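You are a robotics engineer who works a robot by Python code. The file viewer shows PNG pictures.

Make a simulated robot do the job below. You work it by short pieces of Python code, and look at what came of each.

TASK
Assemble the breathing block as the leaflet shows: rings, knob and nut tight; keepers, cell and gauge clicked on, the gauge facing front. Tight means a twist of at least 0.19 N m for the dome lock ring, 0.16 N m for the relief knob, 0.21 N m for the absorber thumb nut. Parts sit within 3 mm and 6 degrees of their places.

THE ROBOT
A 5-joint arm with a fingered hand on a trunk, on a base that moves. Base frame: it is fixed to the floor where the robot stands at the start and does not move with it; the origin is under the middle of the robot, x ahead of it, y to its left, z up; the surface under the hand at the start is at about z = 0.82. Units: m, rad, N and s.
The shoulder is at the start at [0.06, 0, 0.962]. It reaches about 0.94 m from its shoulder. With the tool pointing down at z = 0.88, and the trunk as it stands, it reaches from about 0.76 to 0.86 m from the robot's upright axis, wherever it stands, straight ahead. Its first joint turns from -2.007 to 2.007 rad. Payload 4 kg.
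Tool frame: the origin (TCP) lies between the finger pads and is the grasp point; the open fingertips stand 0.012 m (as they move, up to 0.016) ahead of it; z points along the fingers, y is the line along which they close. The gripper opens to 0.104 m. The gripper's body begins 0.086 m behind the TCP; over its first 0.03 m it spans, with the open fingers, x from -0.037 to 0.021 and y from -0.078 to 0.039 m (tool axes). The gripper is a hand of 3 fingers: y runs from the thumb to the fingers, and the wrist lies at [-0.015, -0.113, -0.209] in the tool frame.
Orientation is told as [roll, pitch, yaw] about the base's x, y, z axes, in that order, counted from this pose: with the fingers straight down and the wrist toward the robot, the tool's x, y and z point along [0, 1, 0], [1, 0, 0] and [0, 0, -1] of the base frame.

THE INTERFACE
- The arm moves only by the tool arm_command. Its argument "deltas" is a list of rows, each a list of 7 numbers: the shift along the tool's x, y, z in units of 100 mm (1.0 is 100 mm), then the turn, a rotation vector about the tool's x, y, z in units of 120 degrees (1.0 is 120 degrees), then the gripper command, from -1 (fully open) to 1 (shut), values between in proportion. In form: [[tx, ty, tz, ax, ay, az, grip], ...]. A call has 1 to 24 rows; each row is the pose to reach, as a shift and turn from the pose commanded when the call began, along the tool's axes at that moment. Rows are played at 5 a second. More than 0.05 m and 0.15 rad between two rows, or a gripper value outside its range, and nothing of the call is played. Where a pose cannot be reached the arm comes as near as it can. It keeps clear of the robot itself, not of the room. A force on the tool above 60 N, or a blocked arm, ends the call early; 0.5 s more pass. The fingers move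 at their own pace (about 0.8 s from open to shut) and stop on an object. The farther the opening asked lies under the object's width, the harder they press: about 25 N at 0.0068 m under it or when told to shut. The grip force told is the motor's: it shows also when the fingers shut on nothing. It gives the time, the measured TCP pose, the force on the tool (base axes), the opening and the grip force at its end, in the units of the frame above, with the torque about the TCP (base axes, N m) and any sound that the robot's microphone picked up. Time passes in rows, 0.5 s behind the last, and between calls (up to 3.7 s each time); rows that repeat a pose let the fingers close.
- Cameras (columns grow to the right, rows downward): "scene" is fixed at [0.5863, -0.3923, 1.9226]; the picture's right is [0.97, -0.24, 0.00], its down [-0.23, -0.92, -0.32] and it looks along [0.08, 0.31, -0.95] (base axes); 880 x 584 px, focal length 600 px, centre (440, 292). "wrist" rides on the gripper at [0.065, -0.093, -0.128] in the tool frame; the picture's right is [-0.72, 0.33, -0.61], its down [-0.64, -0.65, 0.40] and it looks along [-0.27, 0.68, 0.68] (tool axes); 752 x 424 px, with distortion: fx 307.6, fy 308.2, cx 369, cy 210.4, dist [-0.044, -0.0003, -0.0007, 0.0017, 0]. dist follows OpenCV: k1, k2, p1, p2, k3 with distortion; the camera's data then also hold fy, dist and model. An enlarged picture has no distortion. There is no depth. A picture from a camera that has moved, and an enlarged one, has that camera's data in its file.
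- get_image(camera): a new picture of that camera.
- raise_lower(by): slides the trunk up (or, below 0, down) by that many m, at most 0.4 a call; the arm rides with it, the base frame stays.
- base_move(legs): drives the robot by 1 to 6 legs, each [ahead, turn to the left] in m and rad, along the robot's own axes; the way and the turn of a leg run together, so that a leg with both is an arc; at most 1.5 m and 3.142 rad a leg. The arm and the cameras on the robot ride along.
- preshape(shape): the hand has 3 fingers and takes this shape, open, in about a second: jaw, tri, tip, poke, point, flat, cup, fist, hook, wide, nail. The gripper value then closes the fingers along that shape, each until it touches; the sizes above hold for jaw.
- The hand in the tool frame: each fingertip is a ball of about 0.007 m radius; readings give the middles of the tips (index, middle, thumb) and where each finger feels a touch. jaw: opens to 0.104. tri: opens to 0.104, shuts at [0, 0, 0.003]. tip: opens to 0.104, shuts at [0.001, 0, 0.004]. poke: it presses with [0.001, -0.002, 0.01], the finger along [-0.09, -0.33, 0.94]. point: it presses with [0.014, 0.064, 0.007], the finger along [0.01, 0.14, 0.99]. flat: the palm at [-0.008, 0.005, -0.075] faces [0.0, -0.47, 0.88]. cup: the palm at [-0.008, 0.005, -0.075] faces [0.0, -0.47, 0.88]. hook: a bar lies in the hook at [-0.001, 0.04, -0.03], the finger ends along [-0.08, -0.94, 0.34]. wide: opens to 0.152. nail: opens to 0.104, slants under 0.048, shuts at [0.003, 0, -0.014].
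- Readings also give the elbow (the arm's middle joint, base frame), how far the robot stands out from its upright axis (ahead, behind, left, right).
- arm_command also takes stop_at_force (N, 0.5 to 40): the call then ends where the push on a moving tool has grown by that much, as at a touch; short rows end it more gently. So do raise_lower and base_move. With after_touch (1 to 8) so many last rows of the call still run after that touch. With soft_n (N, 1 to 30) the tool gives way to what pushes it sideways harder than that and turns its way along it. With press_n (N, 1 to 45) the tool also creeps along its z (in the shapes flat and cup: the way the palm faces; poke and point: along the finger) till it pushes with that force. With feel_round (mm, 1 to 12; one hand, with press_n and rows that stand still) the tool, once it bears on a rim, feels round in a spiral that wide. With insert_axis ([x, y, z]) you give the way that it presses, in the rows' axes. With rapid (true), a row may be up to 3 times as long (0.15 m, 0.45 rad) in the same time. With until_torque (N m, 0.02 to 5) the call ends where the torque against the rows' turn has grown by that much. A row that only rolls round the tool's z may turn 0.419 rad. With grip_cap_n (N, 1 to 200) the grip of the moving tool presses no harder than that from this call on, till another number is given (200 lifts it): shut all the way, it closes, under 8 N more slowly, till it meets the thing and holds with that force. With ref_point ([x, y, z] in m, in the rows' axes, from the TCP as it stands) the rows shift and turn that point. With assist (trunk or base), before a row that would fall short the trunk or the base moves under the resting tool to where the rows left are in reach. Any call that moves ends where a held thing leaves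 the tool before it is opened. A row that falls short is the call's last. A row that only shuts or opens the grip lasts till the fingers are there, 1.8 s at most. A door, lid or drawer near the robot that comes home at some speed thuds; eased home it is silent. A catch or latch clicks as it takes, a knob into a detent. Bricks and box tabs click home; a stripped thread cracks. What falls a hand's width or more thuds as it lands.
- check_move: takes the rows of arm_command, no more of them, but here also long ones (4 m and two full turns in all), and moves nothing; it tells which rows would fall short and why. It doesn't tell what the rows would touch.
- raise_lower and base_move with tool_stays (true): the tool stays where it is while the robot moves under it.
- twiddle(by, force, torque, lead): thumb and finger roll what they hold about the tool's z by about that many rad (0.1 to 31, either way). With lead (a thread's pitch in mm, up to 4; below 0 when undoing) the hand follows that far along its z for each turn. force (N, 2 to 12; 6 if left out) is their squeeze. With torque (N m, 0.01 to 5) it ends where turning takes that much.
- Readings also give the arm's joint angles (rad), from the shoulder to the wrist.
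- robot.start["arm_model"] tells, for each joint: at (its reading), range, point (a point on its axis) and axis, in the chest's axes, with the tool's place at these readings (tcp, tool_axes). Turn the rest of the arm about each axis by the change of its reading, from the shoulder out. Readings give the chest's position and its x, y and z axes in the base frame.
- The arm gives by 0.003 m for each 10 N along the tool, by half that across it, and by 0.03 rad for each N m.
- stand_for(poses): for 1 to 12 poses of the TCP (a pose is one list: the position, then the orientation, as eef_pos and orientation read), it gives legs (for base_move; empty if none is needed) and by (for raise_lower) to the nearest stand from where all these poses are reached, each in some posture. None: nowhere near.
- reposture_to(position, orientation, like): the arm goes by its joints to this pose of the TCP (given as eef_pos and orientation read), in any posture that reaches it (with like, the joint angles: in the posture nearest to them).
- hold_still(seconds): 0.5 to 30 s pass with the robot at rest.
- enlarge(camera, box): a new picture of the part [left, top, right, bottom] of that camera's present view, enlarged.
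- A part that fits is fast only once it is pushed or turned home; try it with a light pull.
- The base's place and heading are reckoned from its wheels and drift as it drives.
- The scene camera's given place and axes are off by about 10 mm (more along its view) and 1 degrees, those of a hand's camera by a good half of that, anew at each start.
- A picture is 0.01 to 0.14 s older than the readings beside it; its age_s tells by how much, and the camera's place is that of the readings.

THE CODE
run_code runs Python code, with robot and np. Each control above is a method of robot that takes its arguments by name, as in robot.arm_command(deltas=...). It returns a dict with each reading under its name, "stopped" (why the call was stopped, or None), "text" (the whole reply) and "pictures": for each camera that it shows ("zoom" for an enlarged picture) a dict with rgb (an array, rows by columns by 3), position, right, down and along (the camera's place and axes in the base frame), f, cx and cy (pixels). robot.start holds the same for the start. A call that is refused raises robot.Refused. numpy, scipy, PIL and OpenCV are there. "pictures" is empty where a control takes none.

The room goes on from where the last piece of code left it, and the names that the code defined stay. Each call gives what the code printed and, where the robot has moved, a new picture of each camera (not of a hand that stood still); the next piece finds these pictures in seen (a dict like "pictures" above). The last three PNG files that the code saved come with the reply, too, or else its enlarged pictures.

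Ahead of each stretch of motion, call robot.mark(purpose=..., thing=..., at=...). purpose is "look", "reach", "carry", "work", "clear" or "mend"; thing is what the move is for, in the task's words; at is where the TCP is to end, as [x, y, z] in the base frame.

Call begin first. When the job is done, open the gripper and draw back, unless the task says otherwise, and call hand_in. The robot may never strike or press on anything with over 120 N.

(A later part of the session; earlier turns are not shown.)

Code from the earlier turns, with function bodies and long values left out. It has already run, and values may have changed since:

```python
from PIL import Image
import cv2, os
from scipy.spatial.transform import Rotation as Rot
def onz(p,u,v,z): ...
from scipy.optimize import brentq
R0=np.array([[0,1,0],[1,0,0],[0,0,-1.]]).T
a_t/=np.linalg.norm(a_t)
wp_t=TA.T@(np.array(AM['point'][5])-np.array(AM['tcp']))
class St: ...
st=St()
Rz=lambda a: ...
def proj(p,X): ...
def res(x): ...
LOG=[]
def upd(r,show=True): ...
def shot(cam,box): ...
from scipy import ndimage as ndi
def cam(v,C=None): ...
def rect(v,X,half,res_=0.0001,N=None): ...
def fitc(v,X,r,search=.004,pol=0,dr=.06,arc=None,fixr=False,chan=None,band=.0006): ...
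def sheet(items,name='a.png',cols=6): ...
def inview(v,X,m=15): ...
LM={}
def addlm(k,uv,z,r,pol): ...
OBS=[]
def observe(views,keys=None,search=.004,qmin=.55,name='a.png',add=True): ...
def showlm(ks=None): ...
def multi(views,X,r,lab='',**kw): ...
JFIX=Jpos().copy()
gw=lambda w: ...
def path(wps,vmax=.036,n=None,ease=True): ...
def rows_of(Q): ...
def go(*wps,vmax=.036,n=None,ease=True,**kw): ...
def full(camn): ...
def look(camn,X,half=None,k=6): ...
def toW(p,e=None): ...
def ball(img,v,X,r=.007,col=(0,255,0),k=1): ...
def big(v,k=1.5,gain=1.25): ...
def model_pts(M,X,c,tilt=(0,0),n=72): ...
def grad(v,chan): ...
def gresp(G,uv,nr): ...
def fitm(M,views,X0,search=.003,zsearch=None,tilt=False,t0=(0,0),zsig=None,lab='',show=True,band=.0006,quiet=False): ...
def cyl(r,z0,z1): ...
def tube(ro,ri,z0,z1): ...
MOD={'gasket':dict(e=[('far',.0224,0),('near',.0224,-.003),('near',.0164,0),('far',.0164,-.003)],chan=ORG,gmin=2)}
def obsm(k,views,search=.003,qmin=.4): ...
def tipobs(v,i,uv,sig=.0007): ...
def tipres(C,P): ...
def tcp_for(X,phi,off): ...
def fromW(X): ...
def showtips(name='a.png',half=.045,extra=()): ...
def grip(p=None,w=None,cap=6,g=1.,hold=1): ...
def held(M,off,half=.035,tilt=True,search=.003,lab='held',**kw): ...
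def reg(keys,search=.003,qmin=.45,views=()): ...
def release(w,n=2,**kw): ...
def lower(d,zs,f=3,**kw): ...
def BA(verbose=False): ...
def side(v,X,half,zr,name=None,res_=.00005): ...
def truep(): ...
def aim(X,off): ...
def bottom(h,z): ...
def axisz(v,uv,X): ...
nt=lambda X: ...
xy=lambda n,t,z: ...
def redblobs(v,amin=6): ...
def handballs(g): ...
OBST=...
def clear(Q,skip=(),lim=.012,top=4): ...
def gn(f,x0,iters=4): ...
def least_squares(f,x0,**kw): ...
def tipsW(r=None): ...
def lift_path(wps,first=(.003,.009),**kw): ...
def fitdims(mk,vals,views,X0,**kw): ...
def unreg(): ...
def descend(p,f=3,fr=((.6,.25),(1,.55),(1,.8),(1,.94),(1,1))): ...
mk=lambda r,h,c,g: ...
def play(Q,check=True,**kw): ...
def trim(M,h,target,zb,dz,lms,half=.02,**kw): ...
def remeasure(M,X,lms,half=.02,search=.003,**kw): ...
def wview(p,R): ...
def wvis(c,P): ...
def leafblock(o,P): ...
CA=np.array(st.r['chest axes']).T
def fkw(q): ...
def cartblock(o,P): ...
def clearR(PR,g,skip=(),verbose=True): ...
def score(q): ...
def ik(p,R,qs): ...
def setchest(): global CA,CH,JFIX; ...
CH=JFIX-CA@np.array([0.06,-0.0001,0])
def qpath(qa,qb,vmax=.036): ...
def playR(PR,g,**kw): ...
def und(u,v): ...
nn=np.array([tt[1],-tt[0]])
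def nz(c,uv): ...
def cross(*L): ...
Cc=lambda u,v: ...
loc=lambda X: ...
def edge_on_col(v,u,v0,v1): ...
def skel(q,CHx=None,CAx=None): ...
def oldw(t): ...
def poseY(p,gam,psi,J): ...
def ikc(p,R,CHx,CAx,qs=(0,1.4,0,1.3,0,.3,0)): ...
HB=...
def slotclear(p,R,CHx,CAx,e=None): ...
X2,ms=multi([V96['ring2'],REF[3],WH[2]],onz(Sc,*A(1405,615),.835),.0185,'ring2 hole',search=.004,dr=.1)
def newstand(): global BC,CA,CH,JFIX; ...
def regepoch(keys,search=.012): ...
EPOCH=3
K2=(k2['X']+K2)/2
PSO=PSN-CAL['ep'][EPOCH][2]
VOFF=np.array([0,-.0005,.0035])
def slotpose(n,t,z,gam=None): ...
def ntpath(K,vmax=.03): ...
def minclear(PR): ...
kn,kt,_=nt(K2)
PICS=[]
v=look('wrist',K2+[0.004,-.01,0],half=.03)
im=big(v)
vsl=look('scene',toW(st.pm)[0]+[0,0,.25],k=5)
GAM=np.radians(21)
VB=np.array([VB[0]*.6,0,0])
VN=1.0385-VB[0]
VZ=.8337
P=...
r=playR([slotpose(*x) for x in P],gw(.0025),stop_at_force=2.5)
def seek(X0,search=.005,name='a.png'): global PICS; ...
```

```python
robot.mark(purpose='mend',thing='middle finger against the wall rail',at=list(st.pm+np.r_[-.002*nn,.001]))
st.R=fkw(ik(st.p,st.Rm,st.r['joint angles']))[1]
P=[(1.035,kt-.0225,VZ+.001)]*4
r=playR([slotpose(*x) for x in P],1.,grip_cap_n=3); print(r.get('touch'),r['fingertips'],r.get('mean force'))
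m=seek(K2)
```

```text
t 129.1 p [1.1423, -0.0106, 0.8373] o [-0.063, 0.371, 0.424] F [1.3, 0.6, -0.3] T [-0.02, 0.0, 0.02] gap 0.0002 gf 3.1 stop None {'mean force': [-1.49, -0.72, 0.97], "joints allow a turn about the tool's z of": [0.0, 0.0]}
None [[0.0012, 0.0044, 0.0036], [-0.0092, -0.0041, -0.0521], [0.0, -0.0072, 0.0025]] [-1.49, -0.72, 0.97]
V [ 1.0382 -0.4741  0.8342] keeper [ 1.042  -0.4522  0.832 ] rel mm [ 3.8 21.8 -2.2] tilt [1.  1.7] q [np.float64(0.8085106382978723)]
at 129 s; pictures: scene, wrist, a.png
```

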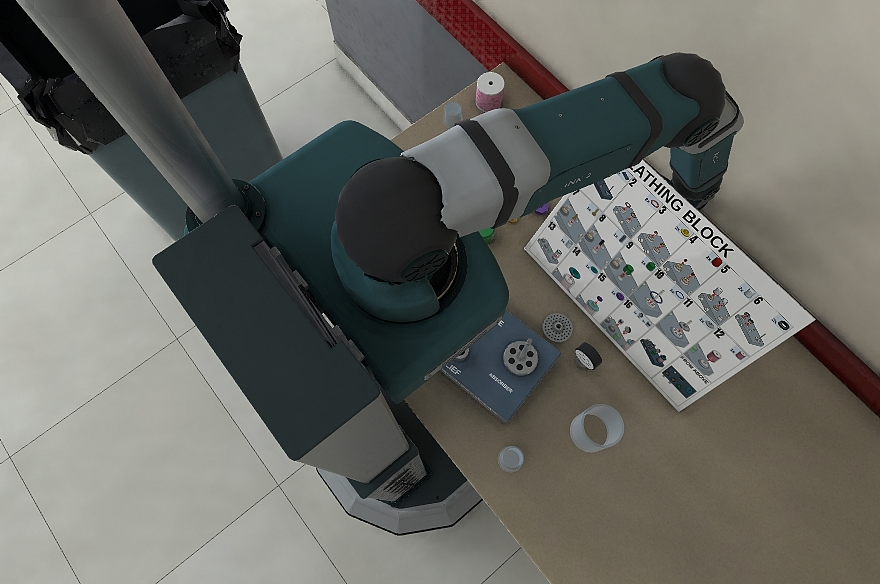

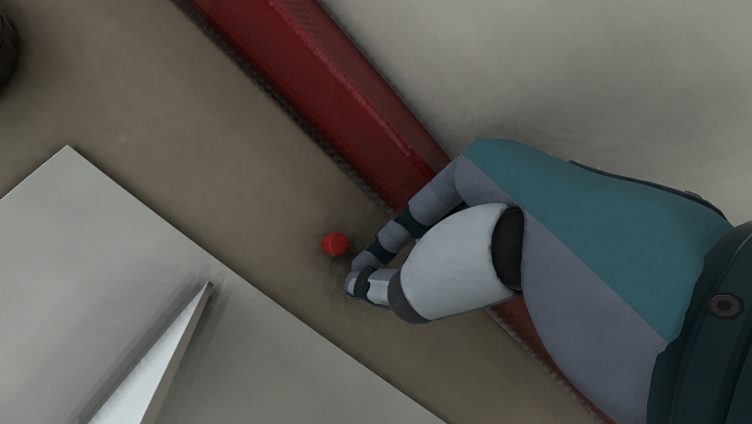

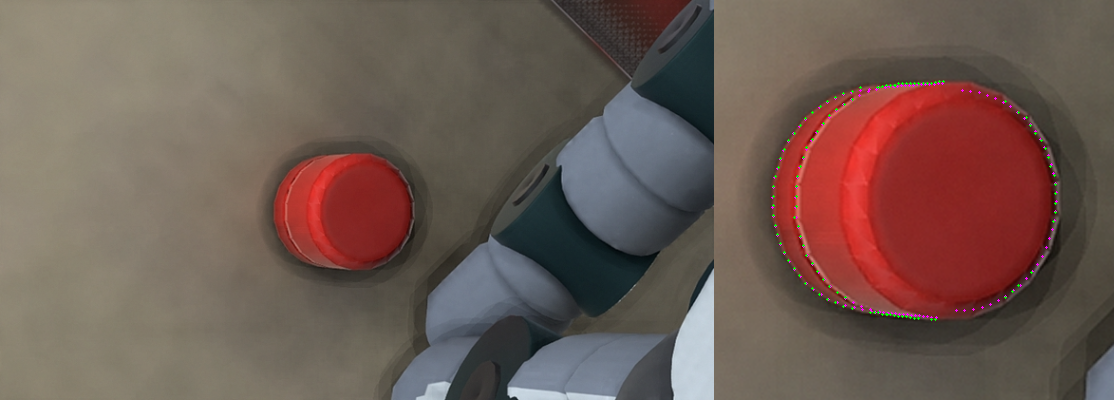

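```python
robot.mark(purpose='work',thing='second red keeper: slide it out from behind the leaflet',at=list(xy(1.04,-.215,.837)))
VN=1.0352; VZ=.8336
P=[(VN,kt+d,z) for d,z in((-.0215,VZ+.0007),(-.019,VZ+.0003),(-.015,VZ),(-.011,VZ),(-.007,VZ),(-.002,VZ),(.003,VZ),(.007,VZ))]
r=playR([slotpose(*x) for x in P],1.,grip_cap_n=7,stop_at_force=2.5); print(r.get('touch'),r['fingertips'])
def keeper_guess():
    v=dict(robot.get_image(camera='wrist')['pictures']['wrist']); v.update(cam='wrist',epoch=EPOCH,t=st.r['t'],r=LOG[-1])
    f=v['rgb'].astype(float); m=(f[...,0]>2.2*f[...,1]+8)&(f[...,0]>2.2*f[...,2]+8); lab,n=ndi.label(m); best=None
    for i in range(1,n+1):
        yy,xx=np.nonzero(lab==i)
        if 60<len(xx)<1500:
            X=onz(cam(v),*und(xx.mean(),yy.mean()),.8265); d=np.linalg.norm(X-toW(st.pm)[0])
            if nt(X)[0]<1.08 and(best is None or d<best[0]): best=(d,X)
    return best[1]
m=seek(keeper_guess())
```

```text
t 131.2 p [1.1292, 0.016, 0.8354] o [-0.044, 0.372, 0.423] F [0.3, 0.9, 0.2] T [-0.02, 0.01, 0.01] gap 0.0002 gf 7.5 stop None {"joints allow a turn about the tool's z of": [0.0, 0.0]}
None [[0.0022, 0.0037, 0.0042], [-0.009, -0.0022, -0.0592], [-0.0004, -0.006, 0.0015]]
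V [ 1.0371 -0.4444  0.8323] keeper [ 1.0426 -0.4304  0.832 ] rel mm [ 5.5 14.  -0.3] tilt [0.4 2.2] q [np.float64(0.75177304964539)]
at 131 s; pictures: scene, wrist, a.png
```

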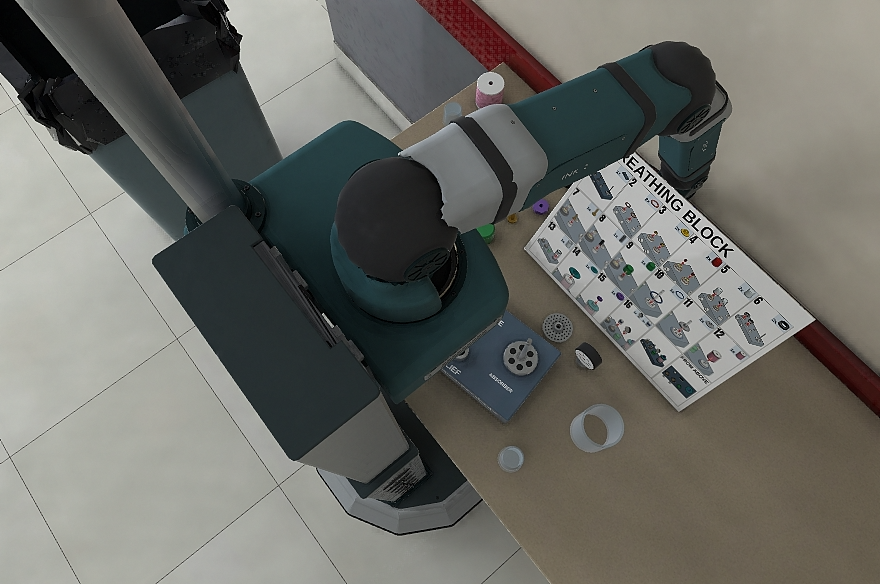

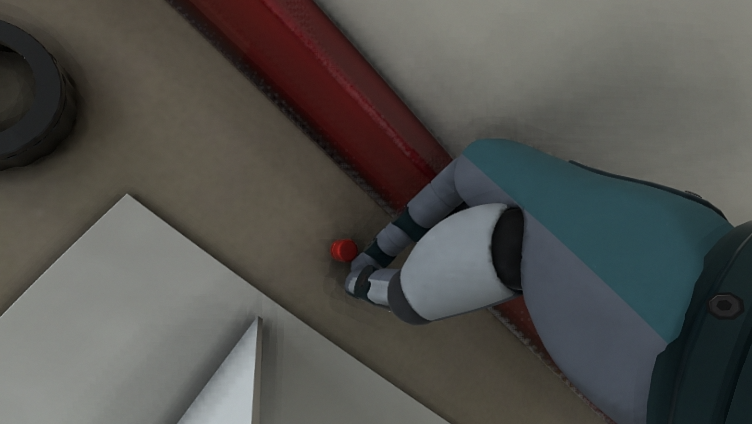

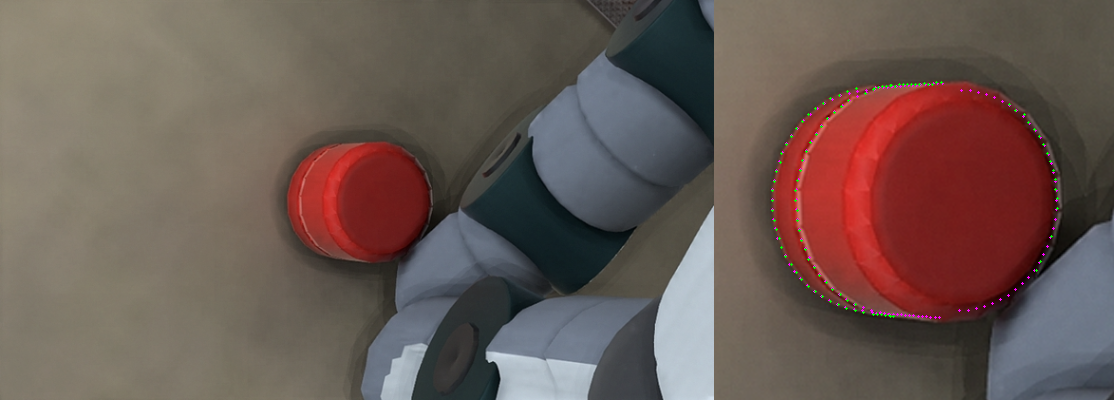

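```python
TC=kt+.007
def push(to,n1=None,step=.005):
    global TC,VN
    n1=VN if n1 is None else n1; N=max(3,int(np.ceil((to-TC)/step))); P=[(VN+(n1-VN)*min(1,2*(i+1)/N),TC+(to-TC)*(i+1)/N,VZ) for i in range(N)]
    r=playR([slotpose(*x) for x in P],1.,stop_at_force=2.5); TC=to; VN=n1
    if r['stopped']: print(r.get('touch')); TC=nt(toW(st.pm+st.Rm@VOFF)[0])[1]; st.R=fkw(ik(st.p,st.Rm,st.r['joint angles']))[1]
    m=seek(keeper_guess()); rel=nt(m['X'])-nt(toW(st.pm+st.Rm@VOFF)[0])
    return m,(not r['stopped']) and m['q'][0]>.5 and -.003<rel[0]<.0075 and np.abs(m['t']).max()<.12
m,ok=push(TC+.03,VN+.001)
if ok: m,ok=push(TC+.04)
```

```text
t 133.1 p [1.1195, 0.0443, 0.8358] o [-0.028, 0.37, 0.421] F [0.4, 0.2, -0.1] T [0.0, 0.0, -0.03] gap 0.0002 gf 7.1 stop None {"joints allow a turn about the tool's z of": [0.0, 0.0]}
V [ 1.0398 -0.4145  0.8327] keeper [ 1.0432 -0.3989  0.832 ] rel mm [ 3.5 15.6 -0.7] tilt [0.6 0.5] q [np.float64(0.841726618705036)]
t 135.1 p [1.1007, 0.0803, 0.8362] o [-0.003, 0.369, 0.422] F [-0.2, 0.6, -0.2] T [0.0, -0.03, 0.05] gap 0.0002 gf 7.2 stop None {"joints allow a turn about the tool's z of": [0.0, 0.0]}
V [ 1.0373 -0.3739  0.8331] keeper [ 1.0463 -0.3603  0.832 ] rel mm [ 9.  13.6 -1.1] tilt [0.5 1.6] q [np.float64(0.8581560283687943)]
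at 135 s; pictures: scene, wrist, a.png
```

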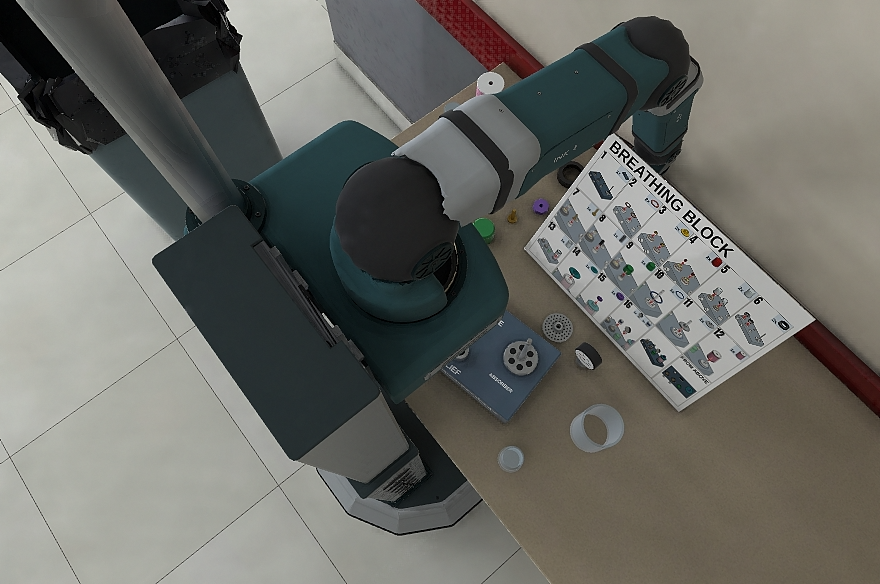

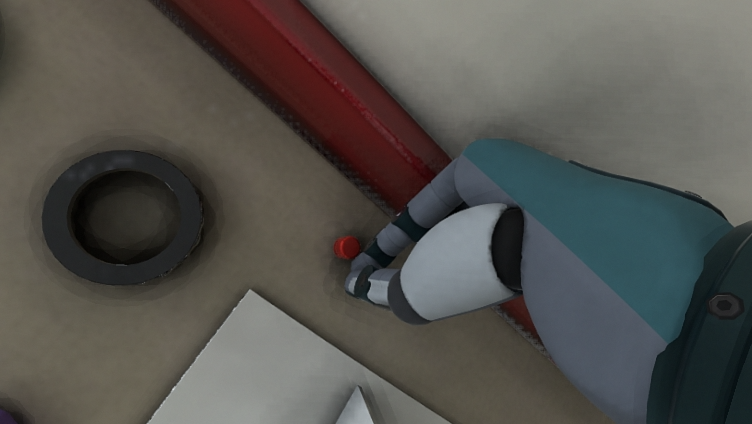

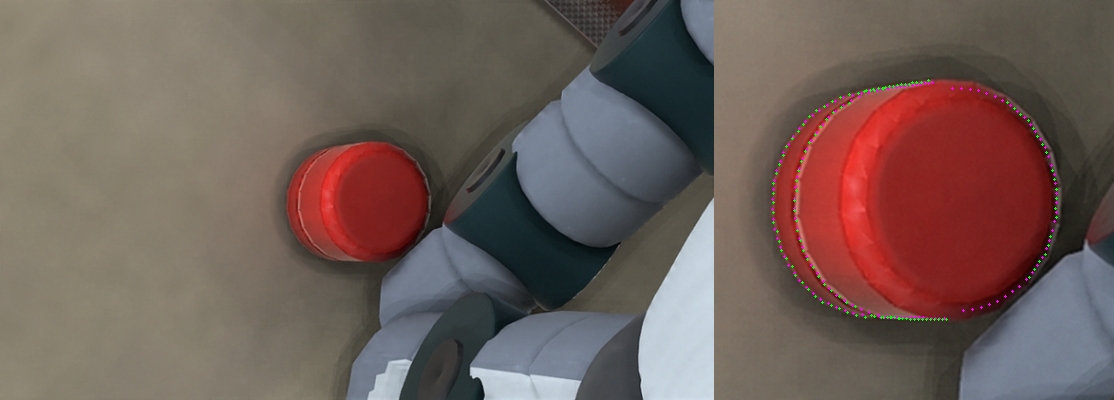

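```python
YAW=0.
def slotpose(n,t,z,gam=None,yaw=None):
    gam=GAM if gam is None else gam; yaw=YAW if yaw is None else yaw
    p=fromW(xy(n,t,z)); R=poseY(p,gam,PSO+yaw,JFIX); p=p-R@VOFF; return p,poseY(p,gam,PSO+yaw,JFIX)
def push(to,n1=None,yaw=None,step=.005,gam=None,z1=None):
    global TC,VN,YAW,GAM,VZ
    n1=VN if n1 is None else n1; yaw=YAW if yaw is None else np.radians(yaw); gam=GAM if gam is None else np.radians(gam); z1=VZ if z1 is None else z1
    N=max(3,int(np.ceil((to-TC)/step))); U=[min(1,1.5*(i+1)/N) for i in range(N)]
    PR=[slotpose(VN+(n1-VN)*u,TC+(to-TC)*(i+1)/N,VZ+(z1-VZ)*u,GAM+(gam-GAM)*u,YAW+(yaw-YAW)*u) for i,u in enumerate(U)]; minclear(PR)
    r=playR(PR,1.,stop_at_force=2.5); TC,VN,YAW,GAM,VZ=to,n1,yaw,gam,z1
    if r['stopped']: print(r.get('touch')); TC=nt(toW(st.pm+st.Rm@VOFF)[0])[1]; st.R=fkw(ik(st.p,st.Rm,st.r['joint angles']))[1]
    m=seek(keeper_guess()); rel=st.Rm.T@(fromW(m['X'])-st.pm); print('in tool mm',np.round(rel*1e3,1))
    return m,(not r['stopped']) and m['q'][0]>.5 and -.004<rel[1]<.008 and np.abs(m['t']).max()<.12
m,ok=push(TC+.03,VN+.0012,yaw=18)
```

```text
{'leaflet': (0.001, 'forearm'), 'wedge': (0.05, 'blk'), 'wall': (0.016, 'mcp2'), 'rail': (0.016, 'i3'), 'ring2': (0.05, 'ttip'), 'lid': (0.148, 'i3')}
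t 136.9 p [1.09, 0.1091, 0.8362] o [-0.086, 0.374, 0.739] F [0.3, -0.5, -0.2] T [-0.01, 0.04, 0.0] gap 0.0002 gf 6.6 stop None {"joints allow a turn about the tool's z of": [0.0, 0.0]}
V [ 1.0394 -0.3441  0.8331] keeper [ 1.056  -0.3335  0.832 ] rel mm [16.5 10.6 -1.1] tilt [0.1 0.2] q [np.float64(0.5319148936170213)]
in tool mm [ 4.3 17.6 -2.8]
at 137 s; pictures: scene, wrist, a.png
```

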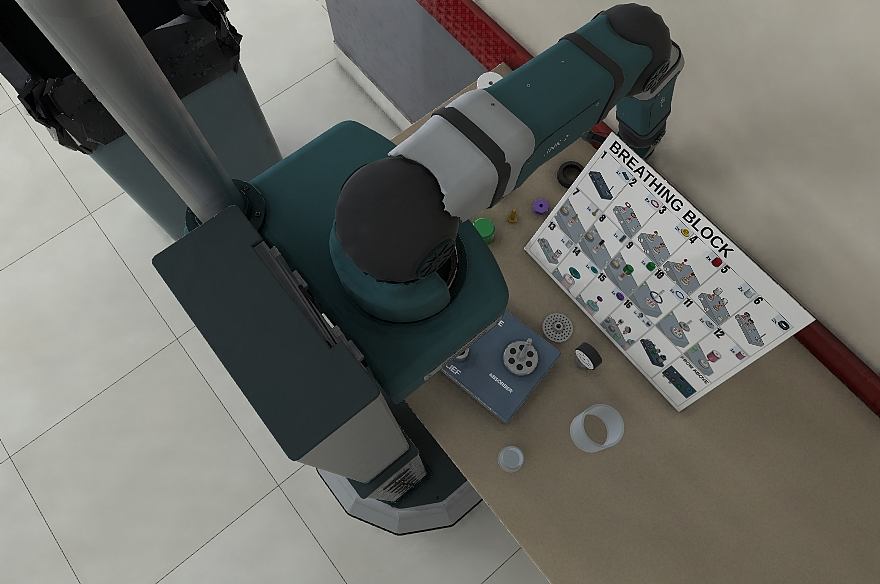

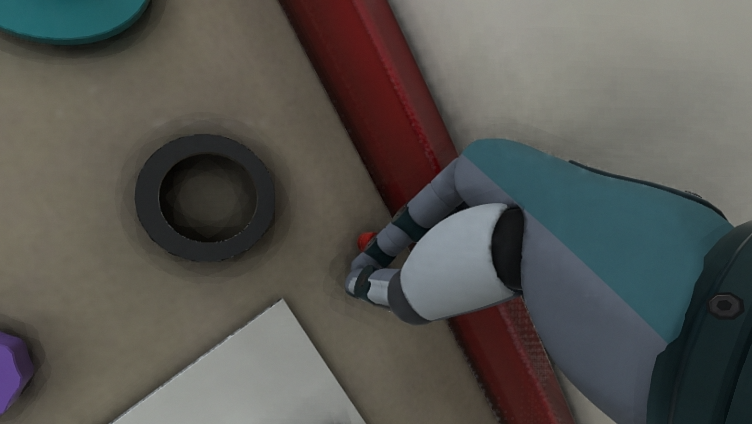

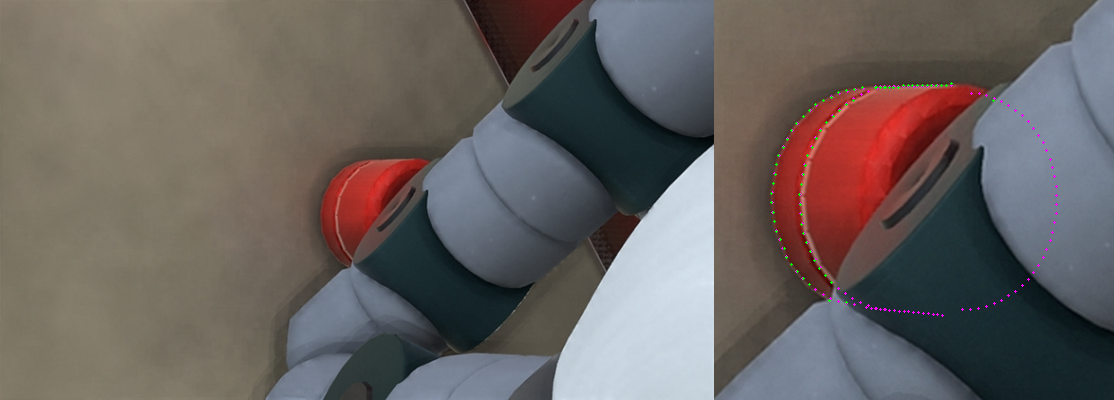

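```python
import inspect
print(HB); print(VOFF); print({k:(np.round(nt(np.r_[v[0][:2],0])[:2],3),v[1],v[2]) for k,v in OBST.items()})
```

```text
[('itip', (0.001, 0.007, 0.004), 0.008), ('i2', (0.003, 0.016, -0.015), 0.01), ('i3', (0.005, 0.026, -0.04), 0.012), ('mcp', (0.008, 0.027, -0.08), 0.014), ('mcp2', (-0.02, 0.027, -0.08), 0.014), ('back', (-0.008, 0.005, -0.11), 0.025), ('ttip', (0, -0.008, 0.003), 0.009), ('t3', (0, -0.035, -0.045), 0.015), ('t4', (0, -0.053, -0.085), 0.024), ('ring', (-0.015, -0.065, -0.145), 0.038), ('blk', (-0.015, -0.083, -0.168), 0.045), ('wrist', (np.float64(-0.015062964601341655), np.float64(-0.11346500458814623), np.float64(-0.20925188130870104)), 0.039), ('cam', (0.07, -0.1, -0.135), 0.024)]
[ 0.     -0.0005  0.0035]
{'rod': (array([ 0.639, -0.498]), 0.004, 0.9955), 'gauge': (array([ 0.743, -0.571]), 0.028, 0.892), 'tube': (array([ 0.666, -0.673]), 0.04, 0.91), 'dome2': (array([ 0.521, -0.62 ]), 0.022, 0.86), 'dome1': (array([0.893, 0.003]), 0.022, 0.86), 'cart': (array([ 0.983, -0.012]), 0.027, 0.883), 'lid': (array([ 0.988, -0.148]), 0.038, 0.832), 'knob': (array([ 0.763, -0.252]), 0.022, 0.858), 'cell': (array([ 0.754, -0.167]), 0.014, 0.857), 'poppet': (array([ 0.834, -0.262]), 0.009, 0.858), 'nut': (array([ 0.894, -0.281]), 0.016, 0.837), 'spring': (array([ 0.81 , -0.076]), 0.008, 0.862), 'ring1': (array([ 0.855, -0.186]), 0.028, 0.836), 'ring2': (array([ 0.993, -0.267]), 0.0285, 0.836), 'v1': (array([ 0.533, -0.247]), 0.023, 0.91), 'v2': (array([ 0.551, -0.335]), 0.023, 0.91), 'relief': (array([ 0.563, -0.421]), 0.016, 0.891), 'cellport': (array([ 0.624, -0.269]), 0.007, 0.887), 'gport': (array([ 0.643, -0.362]), 0.005, 0.887)}
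at 137 s; pictures: none, as the robot has not moved
```

```python
Xk=xy(1.056,-.3335,.832)
v1=look('wrist',Xk,half=.045); v2=look('scene',Xk)
a=big(v1,1); T=tipsW()
for X in T[[0,2]]: ball(a,v1,X)
Image.fromarray(a).save('a.png'); Image.fromarray(big(v2,1)).save('b.png')
w=full('wrist'); Image.fromarray(big(w,1.5)).save('c.png')
print([nt(x) for x in T])
```

```text
[array([ 1.0421, -0.3409,  0.8308]), array([ 1.061 , -0.3407,  0.8926]), array([ 1.0353, -0.3456,  0.837 ])]
at 137 s; pictures: a.png, b.png, c.png
```

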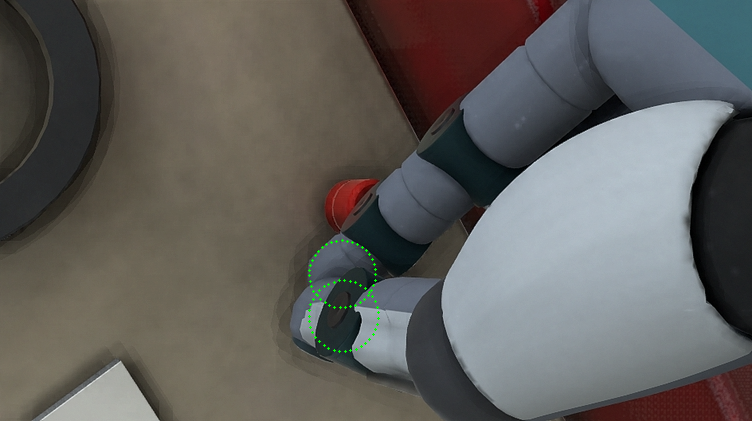

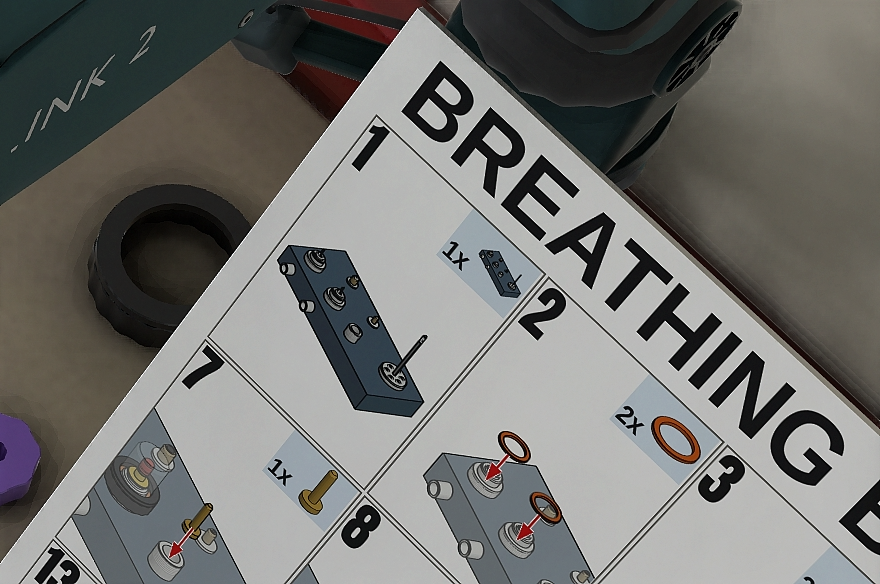

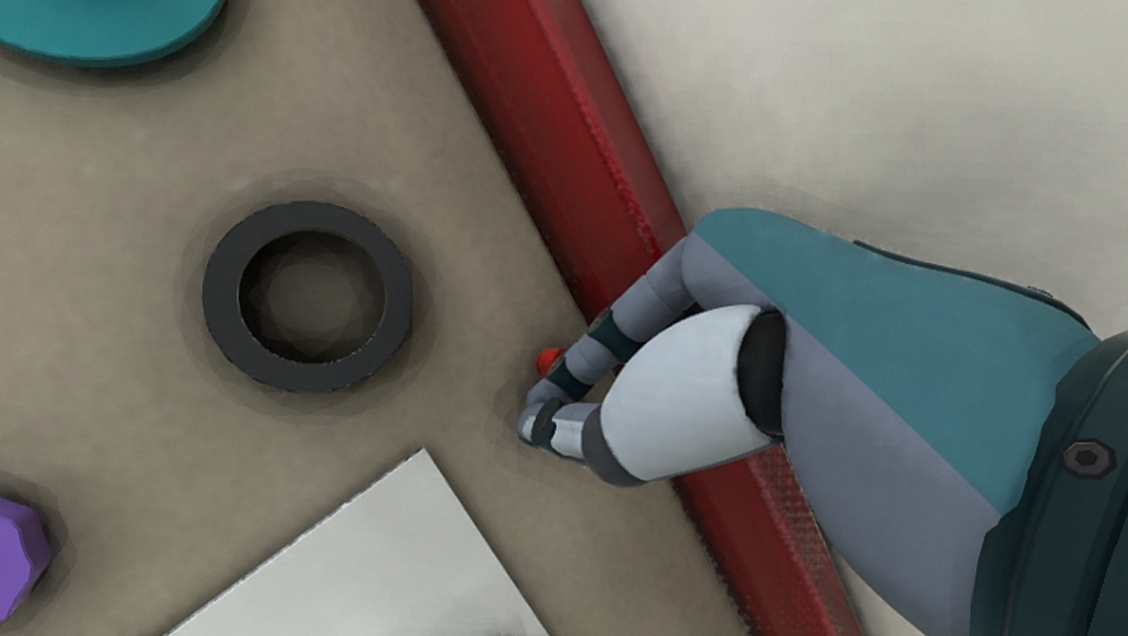

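```python
print(MOD['keeper'])
def balls2(w):
    h=w/2
    return [('itip',(0.001,h+.007,.004),.007),('i2',(.003,h*.8+.016,-.015),.010),('i3',(.005,h*.45+.026,-.04),.012),('mpip',(-.012,.026+(.006 if w>.002 else 0)+h*.2,-.04),.012),
      ('ttip',(0,-h-.008,.003),.008),('t2',(0,-h*.85-.017,-.015),.011),('t3',(0,-h*.45-.035,-.045),.015)]+[b for b in HB if b[0] in('mcp','mcp2','back','t4','ring','blk','wrist','cam')]
def sc2(p,R,w,CHx=None,CAx=None):
    CHx=CH if CHx is None else CHx; CAx=CA if CAx is None else CAx
    q,err=ikc(p,R,CHx,CAx); sk=skel(q,CHx,CAx); B_=[(n_,p+R@np.array(c),r_) for n_,c,r_ in balls2(w)]+[('forearm',sk[5]+(sk[3]-sk[5])*u,.036) for u in np.linspace(.05,.7,14)]
    out={}
    for nm,X,rad in B_:
        X=toW(X)[0]; n_,t_,z_=nt(X); D={}
        for k,(a,b,t0,t1) in dict(leaflet=((.811,.822),(.960,1.084),-.749,-.3285),wedge=((.9876,.823),(.93,1.02),-.67,-.4128)).items():
            E=np.array(b)-a; s=np.clip((np.array([n_,z_])-a)@E/(E@E),0,1); D[k]=np.linalg.norm([*(np.array([n_,z_])-a-s*E),max(0,t_-t1,t0-t_)])
        D['wall']=1.109-n_; D['rail']=np.hypot(max(0,1.091-n_),max(0,z_-.866))
        if 'tip' not in nm: D['table']=z_-.82
        for k in('ring2','lid'): C,r_,zt=OBST[k]; D[k]=np.hypot(max(0,np.hypot(*(X-C)[:2])-r_),max(0,X[2]-zt))
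        for k,d in D.items():
            if d-rad<out.get(k,(9,))[0]: out[k]=(round(float(d-rad),3),nm)
    return out,q,err
print('now',sc2(st.p,st.R,0))
def poseY2(p,gam,psi,J):
    def RR(ph): return Rz(psi)@Rot.from_rotvec([0,gam,0]).as_matrix()@Rot.from_rotvec([ph,0,0]).as_matrix()@R0
    def f(ph):
        R=RR(ph); W=np.array(p)+R@wp_t-J; a=R@a_t; return W[0]*a[1]-W[1]*a[0]
    ph=brentq(f,-1.3,1.3); return RR(ph),ph
for yaw in(18,30,40,50,60,70):
  for gam in(-15,-8,0,8,15):
    try:
        p=fromW(xy(1.056,-.3335,.829)); R,ph=poseY2(p,np.radians(gam),PSO+np.radians(yaw),JFIX); p=p-R@VOFF; R,ph=poseY2(p,np.radians(gam),PSO+np.radians(yaw),JFIX)
        o,q,err=sc2(p,R,.02); print(yaw,gam,'lean',round(np.degrees(ph)),'err',np.round(err,4),'q',np.round(q[[0,1,3,5,6]],2),sorted([(v[0],k,v[1]) for k,v in o.items()])[:4])
    except Exception as e: print(yaw,gam,e)
```

```text
{'e': [('far', 0.00598, -0.00063), ('side', 0.0064, -0.011, -0.0015), ('near', 0.0063, -0.0117), ('near', 0.0064, -0.0082)], 'gmin': 1.5}
now ({'leaflet': (0.002, 'forearm'), 'wedge': (0.066, 'blk'), 'wall': (0.0, 'mcp2'), 'rail': (0.0, 'mpip'), 'ring2': (0.05, 't2'), 'lid': (0.148, 'i3'), 'table': (0.015, 'i2')}, array([-0.0673,  1.5648,  0.    ,  1.1803,  0.    ,  0.1073, -0.2865]), np.float64(1.0702234663257977e-05))
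18 -15 lean -13 err 0.0 q [-0.08  1.66  1.43 -0.88 -0.28] [(-0.018, 'leaflet', 'wrist'), (0.009, 'rail', 'mpip'), (0.009, 'table', 't2'), (0.02, 'wall', 'mpip')]
18 -8 lean -12 err 0.0 q [-0.08  1.61  1.42 -0.69 -0.28] [(-0.028, 'leaflet', 'wrist'), (0.003, 'rail', 'mpip'), (0.012, 'table', 't2'), (0.014, 'wall', 'mpip')]
18 0 lean -10 err 0.0 q [-0.08  1.58  1.37 -0.47 -0.29] [(-0.034, 'leaflet', 'wrist'), (-0.004, 'rail', 'mpip'), (0.007, 'wall', 'mpip'), (0.016, 'table', 't2')]
18 8 lean -8 err 0.0 q [-0.08  1.57  1.29 -0.23 -0.28] [(-0.032, 'leaflet', 'forearm'), (-0.009, 'rail', 'mpip'), (-0.001, 'wall', 'mcp2'), (0.013, 'table', 'i2')]
18 15 lean -6 err 0.0 q [-0.08  1.58  1.18 -0.02 -0.28] [(-0.012, 'rail', 'i3'), (-0.011, 'wall', 'mcp2'), (-0.008, 'leaflet', 'forearm'), (0.01, 'table', 'i2')]
30 -15 lean -25 err 0.0 q [-0.1   1.69  1.42 -0.97 -0.52] [(-0.02, 'leaflet', 'blk'), (0.008, 'table', 't2'), (0.013, 'rail', 'mpip'), (0.026, 'wall', 'mpip')]
30 -8 lean -23 err 0.0 q [-0.1   1.63  1.43 -0.79 -0.53] [(-0.022, 'leaflet', 'wrist'), (0.006, 'rail', 'mpip'), (0.011, 'table', 't2'), (0.02, 'wall', 'mpip')]
30 0 lean -20 err 0.0 q [-0.1   1.59  1.39 -0.56 -0.54] [(-0.037, 'leaflet', 'wrist'), (-0.002, 'rail', 'mpip'), (0.013, 'wall', 'mpip'), (0.015, 'table', 'i2')]
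30 8 lean -16 err 0.0 q [-0.1   1.57  1.32 -0.31 -0.53] [(-0.031, 'leaflet', 'forearm'), (-0.009, 'rail', 'mpip'), (0.006, 'wall', 'mpip'), (0.012, 'table', 'i2')]
30 15 lean -12 err 0.0 q [-0.1   1.58  1.21 -0.07 -0.52] [(-0.015, 'leaflet', 'forearm'), (-0.012, 'rail', 'mpip'), (-0.004, 'wall', 'mcp2'), (0.01, 'table', 'i2')]
40 -15 lean -38 err 0.0 q [-0.11  1.74  1.4  -1.1  -0.73] [(-0.024, 'leaflet', 'blk'), (0.006, 'table', 't2'), (0.015, 'rail', 'itip'), (0.033, 'wall', 'itip')]
40 -8 lean -34 err 0.0 q [-0.12  1.68  1.43 -0.92 -0.75] [(-0.019, 'leaflet', 'blk'), (0.01, 'table', 't2'), (0.013, 'rail', 'mpip'), (0.029, 'wall', 'mpip')]
40 0 lean -29 err 0.0 q [-0.12  1.61  1.42 -0.69 -0.75] [(-0.027, 'leaflet', 'wrist'), (0.005, 'rail', 'mpip'), (0.014, 'table', 'i2'), (0.022, 'wall', 'mpip')]
40 8 lean -24 err 0.0 q [-0.12  1.57  1.36 -0.42 -0.75] [(-0.032, 'leaflet', 'wrist'), (-0.003, 'rail', 'mpip'), (0.011, 'table', 'i2'), (0.014, 'wall', 'mpip')]
40 15 lean -18 err 0.0 q [-0.11  1.57  1.26 -0.17 -0.73] [(-0.028, 'leaflet', 'forearm'), (-0.01, 'rail', 'mpip'), (0.006, 'wall', 'mcp2'), (0.009, 'table', 'i2')]
50 -15 lean -54 err 0.0 q [-0.13  1.86  1.31 -1.29 -0.95] [(-0.026, 'leaflet', 'blk'), (-0.016, 'table', 'cam'), (0.017, 'rail', 'itip'), (0.022, 'ring2', 'i3')]
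50 -8 lean -50 err 0.0 q [-0.13  1.77  1.38 -1.14 -0.99] [(-0.025, 'leaflet', 'blk'), (0.006, 'table', 't2'), (0.017, 'rail', 'itip'), (0.024, 'ring2', 'i3')]
50 0 lean -43 err 0.0 q [-0.13  1.68  1.42 -0.91 -1.  ] [(-0.019, 'leaflet', 'blk'), (0.01, 'table', 'i2'), (0.017, 'rail', 'itip'), (0.027, 'ring2', 'i3')]
50 8 lean -35 err 0.0 q [-0.13  1.6   1.41 -0.62 -0.99] [(-0.03, 'leaflet', 'wrist'), (0.009, 'rail', 'mpip'), (0.009, 'table', 'i2'), (0.027, 'wall', 'mpip')]
50 15 lean -27 err 0.0 q [-0.13  1.57  1.33 -0.33 -0.95] [(-0.033, 'leaflet', 'forearm'), (0.001, 'rail', 'mpip'), (0.007, 'table', 'i2'), (0.019, 'wall', 'mpip')]
60 -15 f(a) and f(b) must have different signs
60 -8 f(a) and f(b) must have different signs
60 0 lean -70 err 0.0 q [-0.15  1.91  1.25 -1.32 -1.35] [(-0.033, 'table', 'cam'), (-0.025, 'leaflet', 'blk'), (0.0, 'ring2', 'mcp'), (0.019, 'rail', 'itip')]
60 8 lean -57 err 0.0 q [-0.15  1.74  1.4  -1.02 -1.32] [(-0.024, 'leaflet', 'blk'), (0.003, 'table', 'i2'), (0.01, 'ring2', 'i3'), (0.02, 'rail', 'itip')]
60 15 lean -42 err 0.0 q [-0.15  1.62  1.41 -0.65 -1.24] [(-0.025, 'leaflet', 'wrist'), (0.004, 'table', 'i2'), (0.018, 'ring2', 'i3'), (0.019, 'rail', 'mpip')]
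70 -15 f(a) and f(b) must have different signs
70 -8 f(a) and f(b) must have different signs
70 0 f(a) and f(b) must have different signs
70 8 f(a) and f(b) must have different signs
70 15 f(a) and f(b) must have different signs
at 137 s; pictures: none, as the robot has not moved
```

```python
S={}
for r in LOG:
    if r.get('shape')=='tip' and 'fingertips' in r: S[round(r['finger_gap'],3)]=r['fingertips']
for k in sorted(S): print(k,S[k])
print('a_t',a_t,'wp_t',wp_t)
def balls2(w):
    h=w/2
    return [('itip',(0.001+.005*w/.104,h+.007,.004),.007),('i2',(.003+.003*w/.104,h*.8+.016,-.015),.010),('i3',(.006,h*.5+.026,-.04),.012),('mpip',(-.012,.026+(.006 if w>.002 else 0)+h*.4,-.04),.012),
      ('ttip',(0,-h-.008,.003),.008),('t2',(0,-h*.85-.017,-.015),.011),('t3',(0,-h*.45-.035,-.045),.015)]+[b for b in HB if b[0] in('mcp','mcp2','back','t4','ring','blk','wrist','cam')]
def tippose(n,t,z,gam,yaw,w):
    off=np.array(balls2(w)[0][1]); X=fromW(xy(n,t,z)); p=X.copy()
    for _ in range(5): R,ph=poseY2(p,np.radians(gam),PSO+np.radians(yaw),JFIX); p=X-R@off
    return p,poseY2(p,np.radians(gam),PSO+np.radians(yaw),JFIX)[0],ph
for w in(.06,.08,.104):
  for yaw in(0,-20,-35,-50,-65):
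    best=None
    for gam in range(12,36,2):
        p,R,ph=tippose(1.060,-.350,.8285,gam,yaw,w); o,q,err=sc2(p,R,w); s=sorted([(round(v[0]+(.006 if k=='leaflet' else .005 if k=='table' else 0),3),k,v[1]) for k,v in o.items()])
        if best is None or s[0][0]>best[0][0][0]: best=(s,gam,ph,q)
    print(w,yaw,'gam',best[1],'lean',round(np.degrees(best[2])),np.round(best[3][[0,1,3,5,6]],2),best[0][:4])
```

```text
0.0 [[0.0022, 0.0037, 0.0042], [-0.009, -0.0022, -0.0592], [-0.0004, -0.006, 0.0015]]
0.004 [[0.0002, 0.0077, 0.004], [-0.0097, -0.005, -0.047], [0.0001, -0.0085, 0.0021]]
0.005 [[0.0015, 0.0079, 0.0041], [-0.0089, -0.0046, -0.0522], [0.0004, -0.015, 0.0027]]
0.007 [[0.0013, 0.0099, 0.0047], [-0.0079, -0.0038, -0.0553], [-0.0005, -0.0124, 0.0024]]
0.009 [[0.0012, 0.0113, 0.0036], [-0.0089, -0.0033, -0.0531], [-0.0003, -0.0132, 0.0029]]
0.01 [[0.0012, 0.0113, 0.0036], [-0.0081, -0.0025, -0.0512], [-0.0003, -0.0132, 0.0029]]
0.011 [[0.0013, 0.0099, 0.0047], [-0.009, -0.0029, -0.0553], [0.0008, -0.0126, 0.0012]]
0.021 [[-0.0001, 0.017, 0.0036], [-0.0093, -0.005, -0.0476], [-0.0013, -0.0173, 0.0023]]
0.022 [[-0.0007, 0.0162, 0.0033], [-0.0099, -0.0046, -0.0497], [0.0002, -0.0174, 0.0027]]
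0.03 [[-0.0003, 0.0224, 0.0041], [-0.0084, -0.0029, -0.0483], [0.0007, -0.0229, 0.0033]]
0.031 [[-0.0003, 0.0224, 0.0041], [-0.0093, -0.0046, -0.0476], [0.0007, -0.0229, 0.0033]]
0.032 [[0.0005, 0.022, 0.0033], [-0.0082, -0.0037, -0.0469], [0.0001, -0.0223, 0.0018]]
0.033 [[-0.0003, 0.0244, 0.004], [-0.0093, -0.005, -0.0476], [-0.0003, -0.0252, 0.003]]
0.034 [[0.0001, 0.0228, 0.0038], [-0.0089, -0.0028, -0.0472], [-0.0001, -0.0239, 0.0026]]
0.038 [[0.0004, 0.0246, 0.0036], [-0.0087, -0.0024, -0.0594], [-0.002, -0.0295, 0.0032]]
0.039 [[0.0, 0.0263, 0.0041], [-0.0094, -0.0027, -0.0567], [-0.0005, -0.0286, 0.004]]
0.04 [[0.0004, 0.0246, 0.0036], [-0.009, -0.0033, -0.0524], [-0.0002, -0.03, 0.0027]]
0.041 [[0.0, 0.0263, 0.0041], [-0.0095, -0.0037, -0.0484], [-0.0005, -0.0286, 0.004]]
0.061 [[-0.0002, 0.0364, 0.0037], [-0.0091, -0.0038, -0.0474], [-0.0001, -0.0381, 0.0032]]
0.062 [[0.0002, 0.0369, 0.0042], [-0.0097, -0.0035, -0.0482], [0.0003, -0.0387, 0.0031]]
0.064 [[0.0002, 0.038, 0.0044], [-0.0085, -0.0042, -0.0465], [-0.0003, -0.0388, 0.0025]]
0.088 [[0.0005, 0.0464, 0.0059], [-0.009, -0.0025, -0.048], [-0.0007, -0.0449, 0.0042]]
0.103 [[0.0006, 0.0576, 0.0036], [-0.009, -0.0039, -0.0443], [0.0005, -0.0592, 0.0025]]
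a_t [-0.      0.6018  0.7986] wp_t [-0.0151 -0.1135 -0.2093]
0.06 0 gam 20 lean 1 [-0.03  1.51  1.29  0.04  0.03] [(-0.003, 'leaflet', 'forearm'), (-0.002, 'rail', 'mpip'), (0.015, 'wall', 'mpip'), (0.02, 'table', 'i2')]
0.06 -20 gam 24 lean 6 [-0.02  1.52  1.27  0.1   0.43] [(0.0, 'rail', 'i3'), (0.002, 'leaflet', 'forearm'), (0.013, 'wall', 'mcp'), (0.02, 'table', 'i2')]
0.06 -35 gam 28 lean 9 [-0.02  1.52  1.25  0.17  0.72] [(0.002, 'rail', 'i3'), (0.007, 'leaflet', 'forearm'), (0.015, 'wall', 'mcp'), (0.019, 'table', 'i2')]
0.06 -50 gam 32 lean 8 [-0.03  1.53  1.21  0.25  0.99] [(0.005, 'rail', 'i3'), (0.015, 'leaflet', 'forearm'), (0.015, 'wall', 'cam'), (0.018, 'table', 'i2')]
Traceback (most recent call last):
  File "code86", line 19, in <module>
    p,R,ph=tippose(1.060,-.350,.8285,gam,yaw,w); o,q,err=sc2(p,R,w); s=sorted([(round(v[0]+(.006 if k=='leaflet' else .005 if k=='table' else 0),3),k,v[1]) for k,v in o.items()])
           ~~~~~~~^^^^^^^^^^^^^^^^^^^^^^^^^^^^^
  File "code86", line 13, in tippose
    for _ in range(5): R,ph=poseY2(p,np.radians(gam),PSO+np.radians(yaw),JFIX); p=X-R@off
                            ~~~~~~^^^^^^^^^^^^^^^^^^^^^^^^^^^^^^^^^^^^^^^^^^^^
  File "code85", line 26, in poseY2
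    ph=brentq(f,-1.3,1.3); return RR(ph),ph
ValueError: f(a) and f(b) must have different signs
at 137 s; pictures: none, as the robot has not moved
```

```python
def balls2(w):
    h=w/2
    return [('itip',(0.0005,h+.006,.004),.007),('i2',(.003,h*.8+.016,-.015),.010),('i3',(.005,h*.5+.026,-.04),.012),('mpip',(-.012,.026+(.007 if w>.002 else 0),-.04),.012),
      ('ttip',(0,-h-.008,.003),.008),('t2',(0,-h*.85-.017,-.015),.011),('t3',(0,-h*.45-.035,-.045),.015)]+[b for b in HB if b[0] in('mcp','mcp2','back','t4','ring','blk','wrist','cam')]
def srt(o): return sorted([(round(v[0]+(.006 if k=='leaflet' else .005 if k=='table' else 0),3),k,v[1]) for k,v in o.items()])
for w in(.08,.104):
  for yaw in(0,-20,-30,-40,-50):
    res=[]
    for gam in range(18,40,2):
        try: p,R,ph=tippose(1.060,-.350,.8285,gam,yaw,w)
        except ValueError: continue
        o,q,err=sc2(p,R,w); res.append((srt(o),gam,ph,q,p))
    best=max(res,key=lambda b:b[0][0][0])
    print(w,yaw,'gam',best[1],'lean',round(np.degrees(best[2])),np.round(best[3][[0,1,3,5,6]],2),np.round(nt(toW(best[4])[0]),3),best[0][:4])
```

```text
0.08 0 gam 24 lean 1 [-0.03  1.51  1.27  0.14  0.04] [ 1.02  -0.351  0.851] [(0.001, 'rail', 'i3'), (0.008, 'leaflet', 'wrist'), (0.015, 'wall', 'back'), (0.02, 'table', 'i2')]
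0.08 -20 gam 26 lean 6 [-0.03  1.5   1.28  0.15  0.44] [ 1.022 -0.337  0.852] [(0.001, 'rail', 'i3'), (0.007, 'leaflet', 'wrist'), (0.017, 'wall', 'mcp'), (0.02, 'table', 'i2')]
0.08 -30 gam 28 lean 7 [-0.04  1.51  1.27  0.18  0.63] [ 1.026 -0.331  0.854] [(0.002, 'rail', 'i3'), (0.009, 'leaflet', 'wrist'), (0.017, 'wall', 'mcp'), (0.019, 'table', 'i2')]
0.08 -40 gam 30 lean 8 [-0.04  1.51  1.26  0.2   0.82] [ 1.03  -0.326  0.855] [(0.003, 'rail', 'i3'), (0.012, 'leaflet', 'forearm'), (0.018, 'wall', 'mcp'), (0.019, 'table', 'i2')]
0.08 -50 gam 32 lean 9 [-0.04  1.51  1.24  0.23  1.  ] [ 1.035 -0.322  0.856] [(0.006, 'rail', 'i3'), (0.015, 'leaflet', 'forearm'), (0.018, 'wall', 'cam'), (0.019, 'table', 'i2')]
0.104 0 gam 26 lean 0 [-0.03  1.48  1.3   0.17  0.04] [ 1.01  -0.351  0.858] [(0.006, 'rail', 'i3'), (0.008, 'leaflet', 'wrist'), (0.021, 'table', 'i2'), (0.022, 'wall', 'back')]
0.104 -20 gam 28 lean 5 [-0.04  1.48  1.3   0.19  0.44] [ 1.013 -0.334  0.859] [(0.005, 'rail', 'i3'), (0.008, 'leaflet', 'wrist'), (0.021, 'table', 'i2'), (0.022, 'wall', 'i3')]
0.104 -30 gam 30 lean 6 [-0.05  1.49  1.28  0.23  0.63] [ 1.018 -0.327  0.861] [(0.005, 'rail', 'i3'), (0.013, 'leaflet', 'wrist'), (0.02, 'table', 'i2'), (0.022, 'wall', 'i3')]
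0.104 -40 gam 30 lean 9 [-0.05  1.48  1.31  0.17  0.84] [ 1.022 -0.32   0.861] [(0.005, 'leaflet', 'wrist'), (0.008, 'rail', 'i3'), (0.02, 'table', 'i2'), (0.025, 'wall', 'i3')]
0.104 -50 gam 32 lean 9 [-0.06  1.48  1.3   0.21  1.02] [ 1.029 -0.315  0.863] [(0.009, 'leaflet', 'wrist'), (0.009, 'rail', 'i3'), (0.02, 'table', 'i2'), (0.025, 'wall', 'cam')]
at 137 s; pictures: none, as the robot has not moved
```

```python
OBST['ring2']=(LM['ring2']['X'],.0285,.837); OBST['lid']=(LM['lid']['X'],.038,.835)
def vpose(n,t,z,gam,yaw,off=VOFF):
    X=fromW(xy(n,t,z)); p=X.copy()
    for _ in range(4): R,ph=poseY2(p,np.radians(gam),PSO+np.radians(yaw),JFIX); p=X-R@off
    return p,poseY2(p,np.radians(gam),PSO+np.radians(yaw),JFIX)[0],ph
for t in(-.28,-.265,-.25,-.235,-.22,-.205):
  for n in(1.035,1.045,1.055):
    res=[]
    for yaw in(25,35,45):
      for gam in(-4,0):
        p,R,ph=vpose(n,t,.829,gam,yaw); o,q,err=sc2(p,R,.021); res.append((srt(o),yaw,gam,ph))
    b=max(res,key=lambda b:b[0][0][0]); print(t,n,b[1:3],'lean',round(np.degrees(b[3])),b[0][:3])
```

```text
-0.28 1.035 (35, 0) lean -19 [(-0.001, 'ring2', 't2'), (0.001, 'leaflet', 'wrist'), (0.019, 'rail', 'mpip')]
-0.28 1.045 (45, 0) lean -29 [(0.001, 'ring2', 't2'), (0.005, 'leaflet', 'wrist'), (0.018, 'rail', 'mpip')]
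-0.28 1.055 (45, -4) lean -32 [(0.002, 'leaflet', 'wrist'), (0.006, 'ring2', 't2'), (0.013, 'rail', 'mpip')]
-0.265 1.035 (45, -4) lean -29 [(-0.006, 'ring2', 'ttip'), (0.011, 'leaflet', 'blk'), (0.017, 'table', 't2')]
-0.265 1.045 (25, 0) lean -10 [(-0.001, 'ring2', 'ttip'), (0.003, 'leaflet', 'wrist'), (0.004, 'rail', 'mpip')]
-0.265 1.055 (45, 0) lean -27 [(0.003, 'ring2', 't2'), (0.008, 'rail', 'mpip'), (0.012, 'leaflet', 'wrist')]
-0.25 1.035 (45, -4) lean -28 [(-0.007, 'ring2', 'ttip'), (0.018, 'table', 't2'), (0.023, 'leaflet', 'blk')]
-0.25 1.045 (25, 0) lean -9 [(-0.001, 'ring2', 't2'), (0.004, 'rail', 'mpip'), (0.014, 'leaflet', 'wrist')]
-0.25 1.055 (45, 0) lean -26 [(0.002, 'ring2', 't2'), (0.008, 'rail', 'mpip'), (0.019, 'table', 'i2')]
-0.235 1.035 (25, 0) lean -8 [(-0.001, 'ring2', 'ttip'), (0.012, 'rail', 'mpip'), (0.021, 'table', 't2')]
-0.235 1.045 (25, 0) lean -8 [(0.002, 'ring2', 't2'), (0.003, 'rail', 'mpip'), (0.019, 'wall', 'mpip')]
-0.235 1.055 (45, 0) lean -24 [(0.006, 'ring2', 't2'), (0.007, 'rail', 'mpip'), (0.02, 'table', 't2')]
-0.22 1.035 (25, 0) lean -7 [(0.006, 'ring2', 't2'), (0.012, 'rail', 'mpip'), (0.021, 'table', 't2')]
-0.22 1.045 (35, 0) lean -14 [(0.008, 'rail', 'mpip'), (0.009, 'ring2', 't2'), (0.021, 'table', 't2')]
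-0.22 1.055 (45, -4) lean -25 [(0.01, 'rail', 'mpip'), (0.012, 'ring2', 't2'), (0.018, 'table', 't2')]
-0.205 1.035 (35, 0) lean -13 [(0.016, 'ring2', 't2'), (0.017, 'rail', 'mpip'), (0.021, 'table', 'i2')]
-0.205 1.045 (45, -4) lean -23 [(0.017, 'ring2', 't2'), (0.018, 'table', 't2'), (0.019, 'rail', 'mpip')]
-0.205 1.055 (45, -4) lean -24 [(0.01, 'rail', 'mpip'), (0.018, 'table', 't2'), (0.023, 'ring2', 't2')]
at 137 s; pictures: none, as the robot has not moved
```

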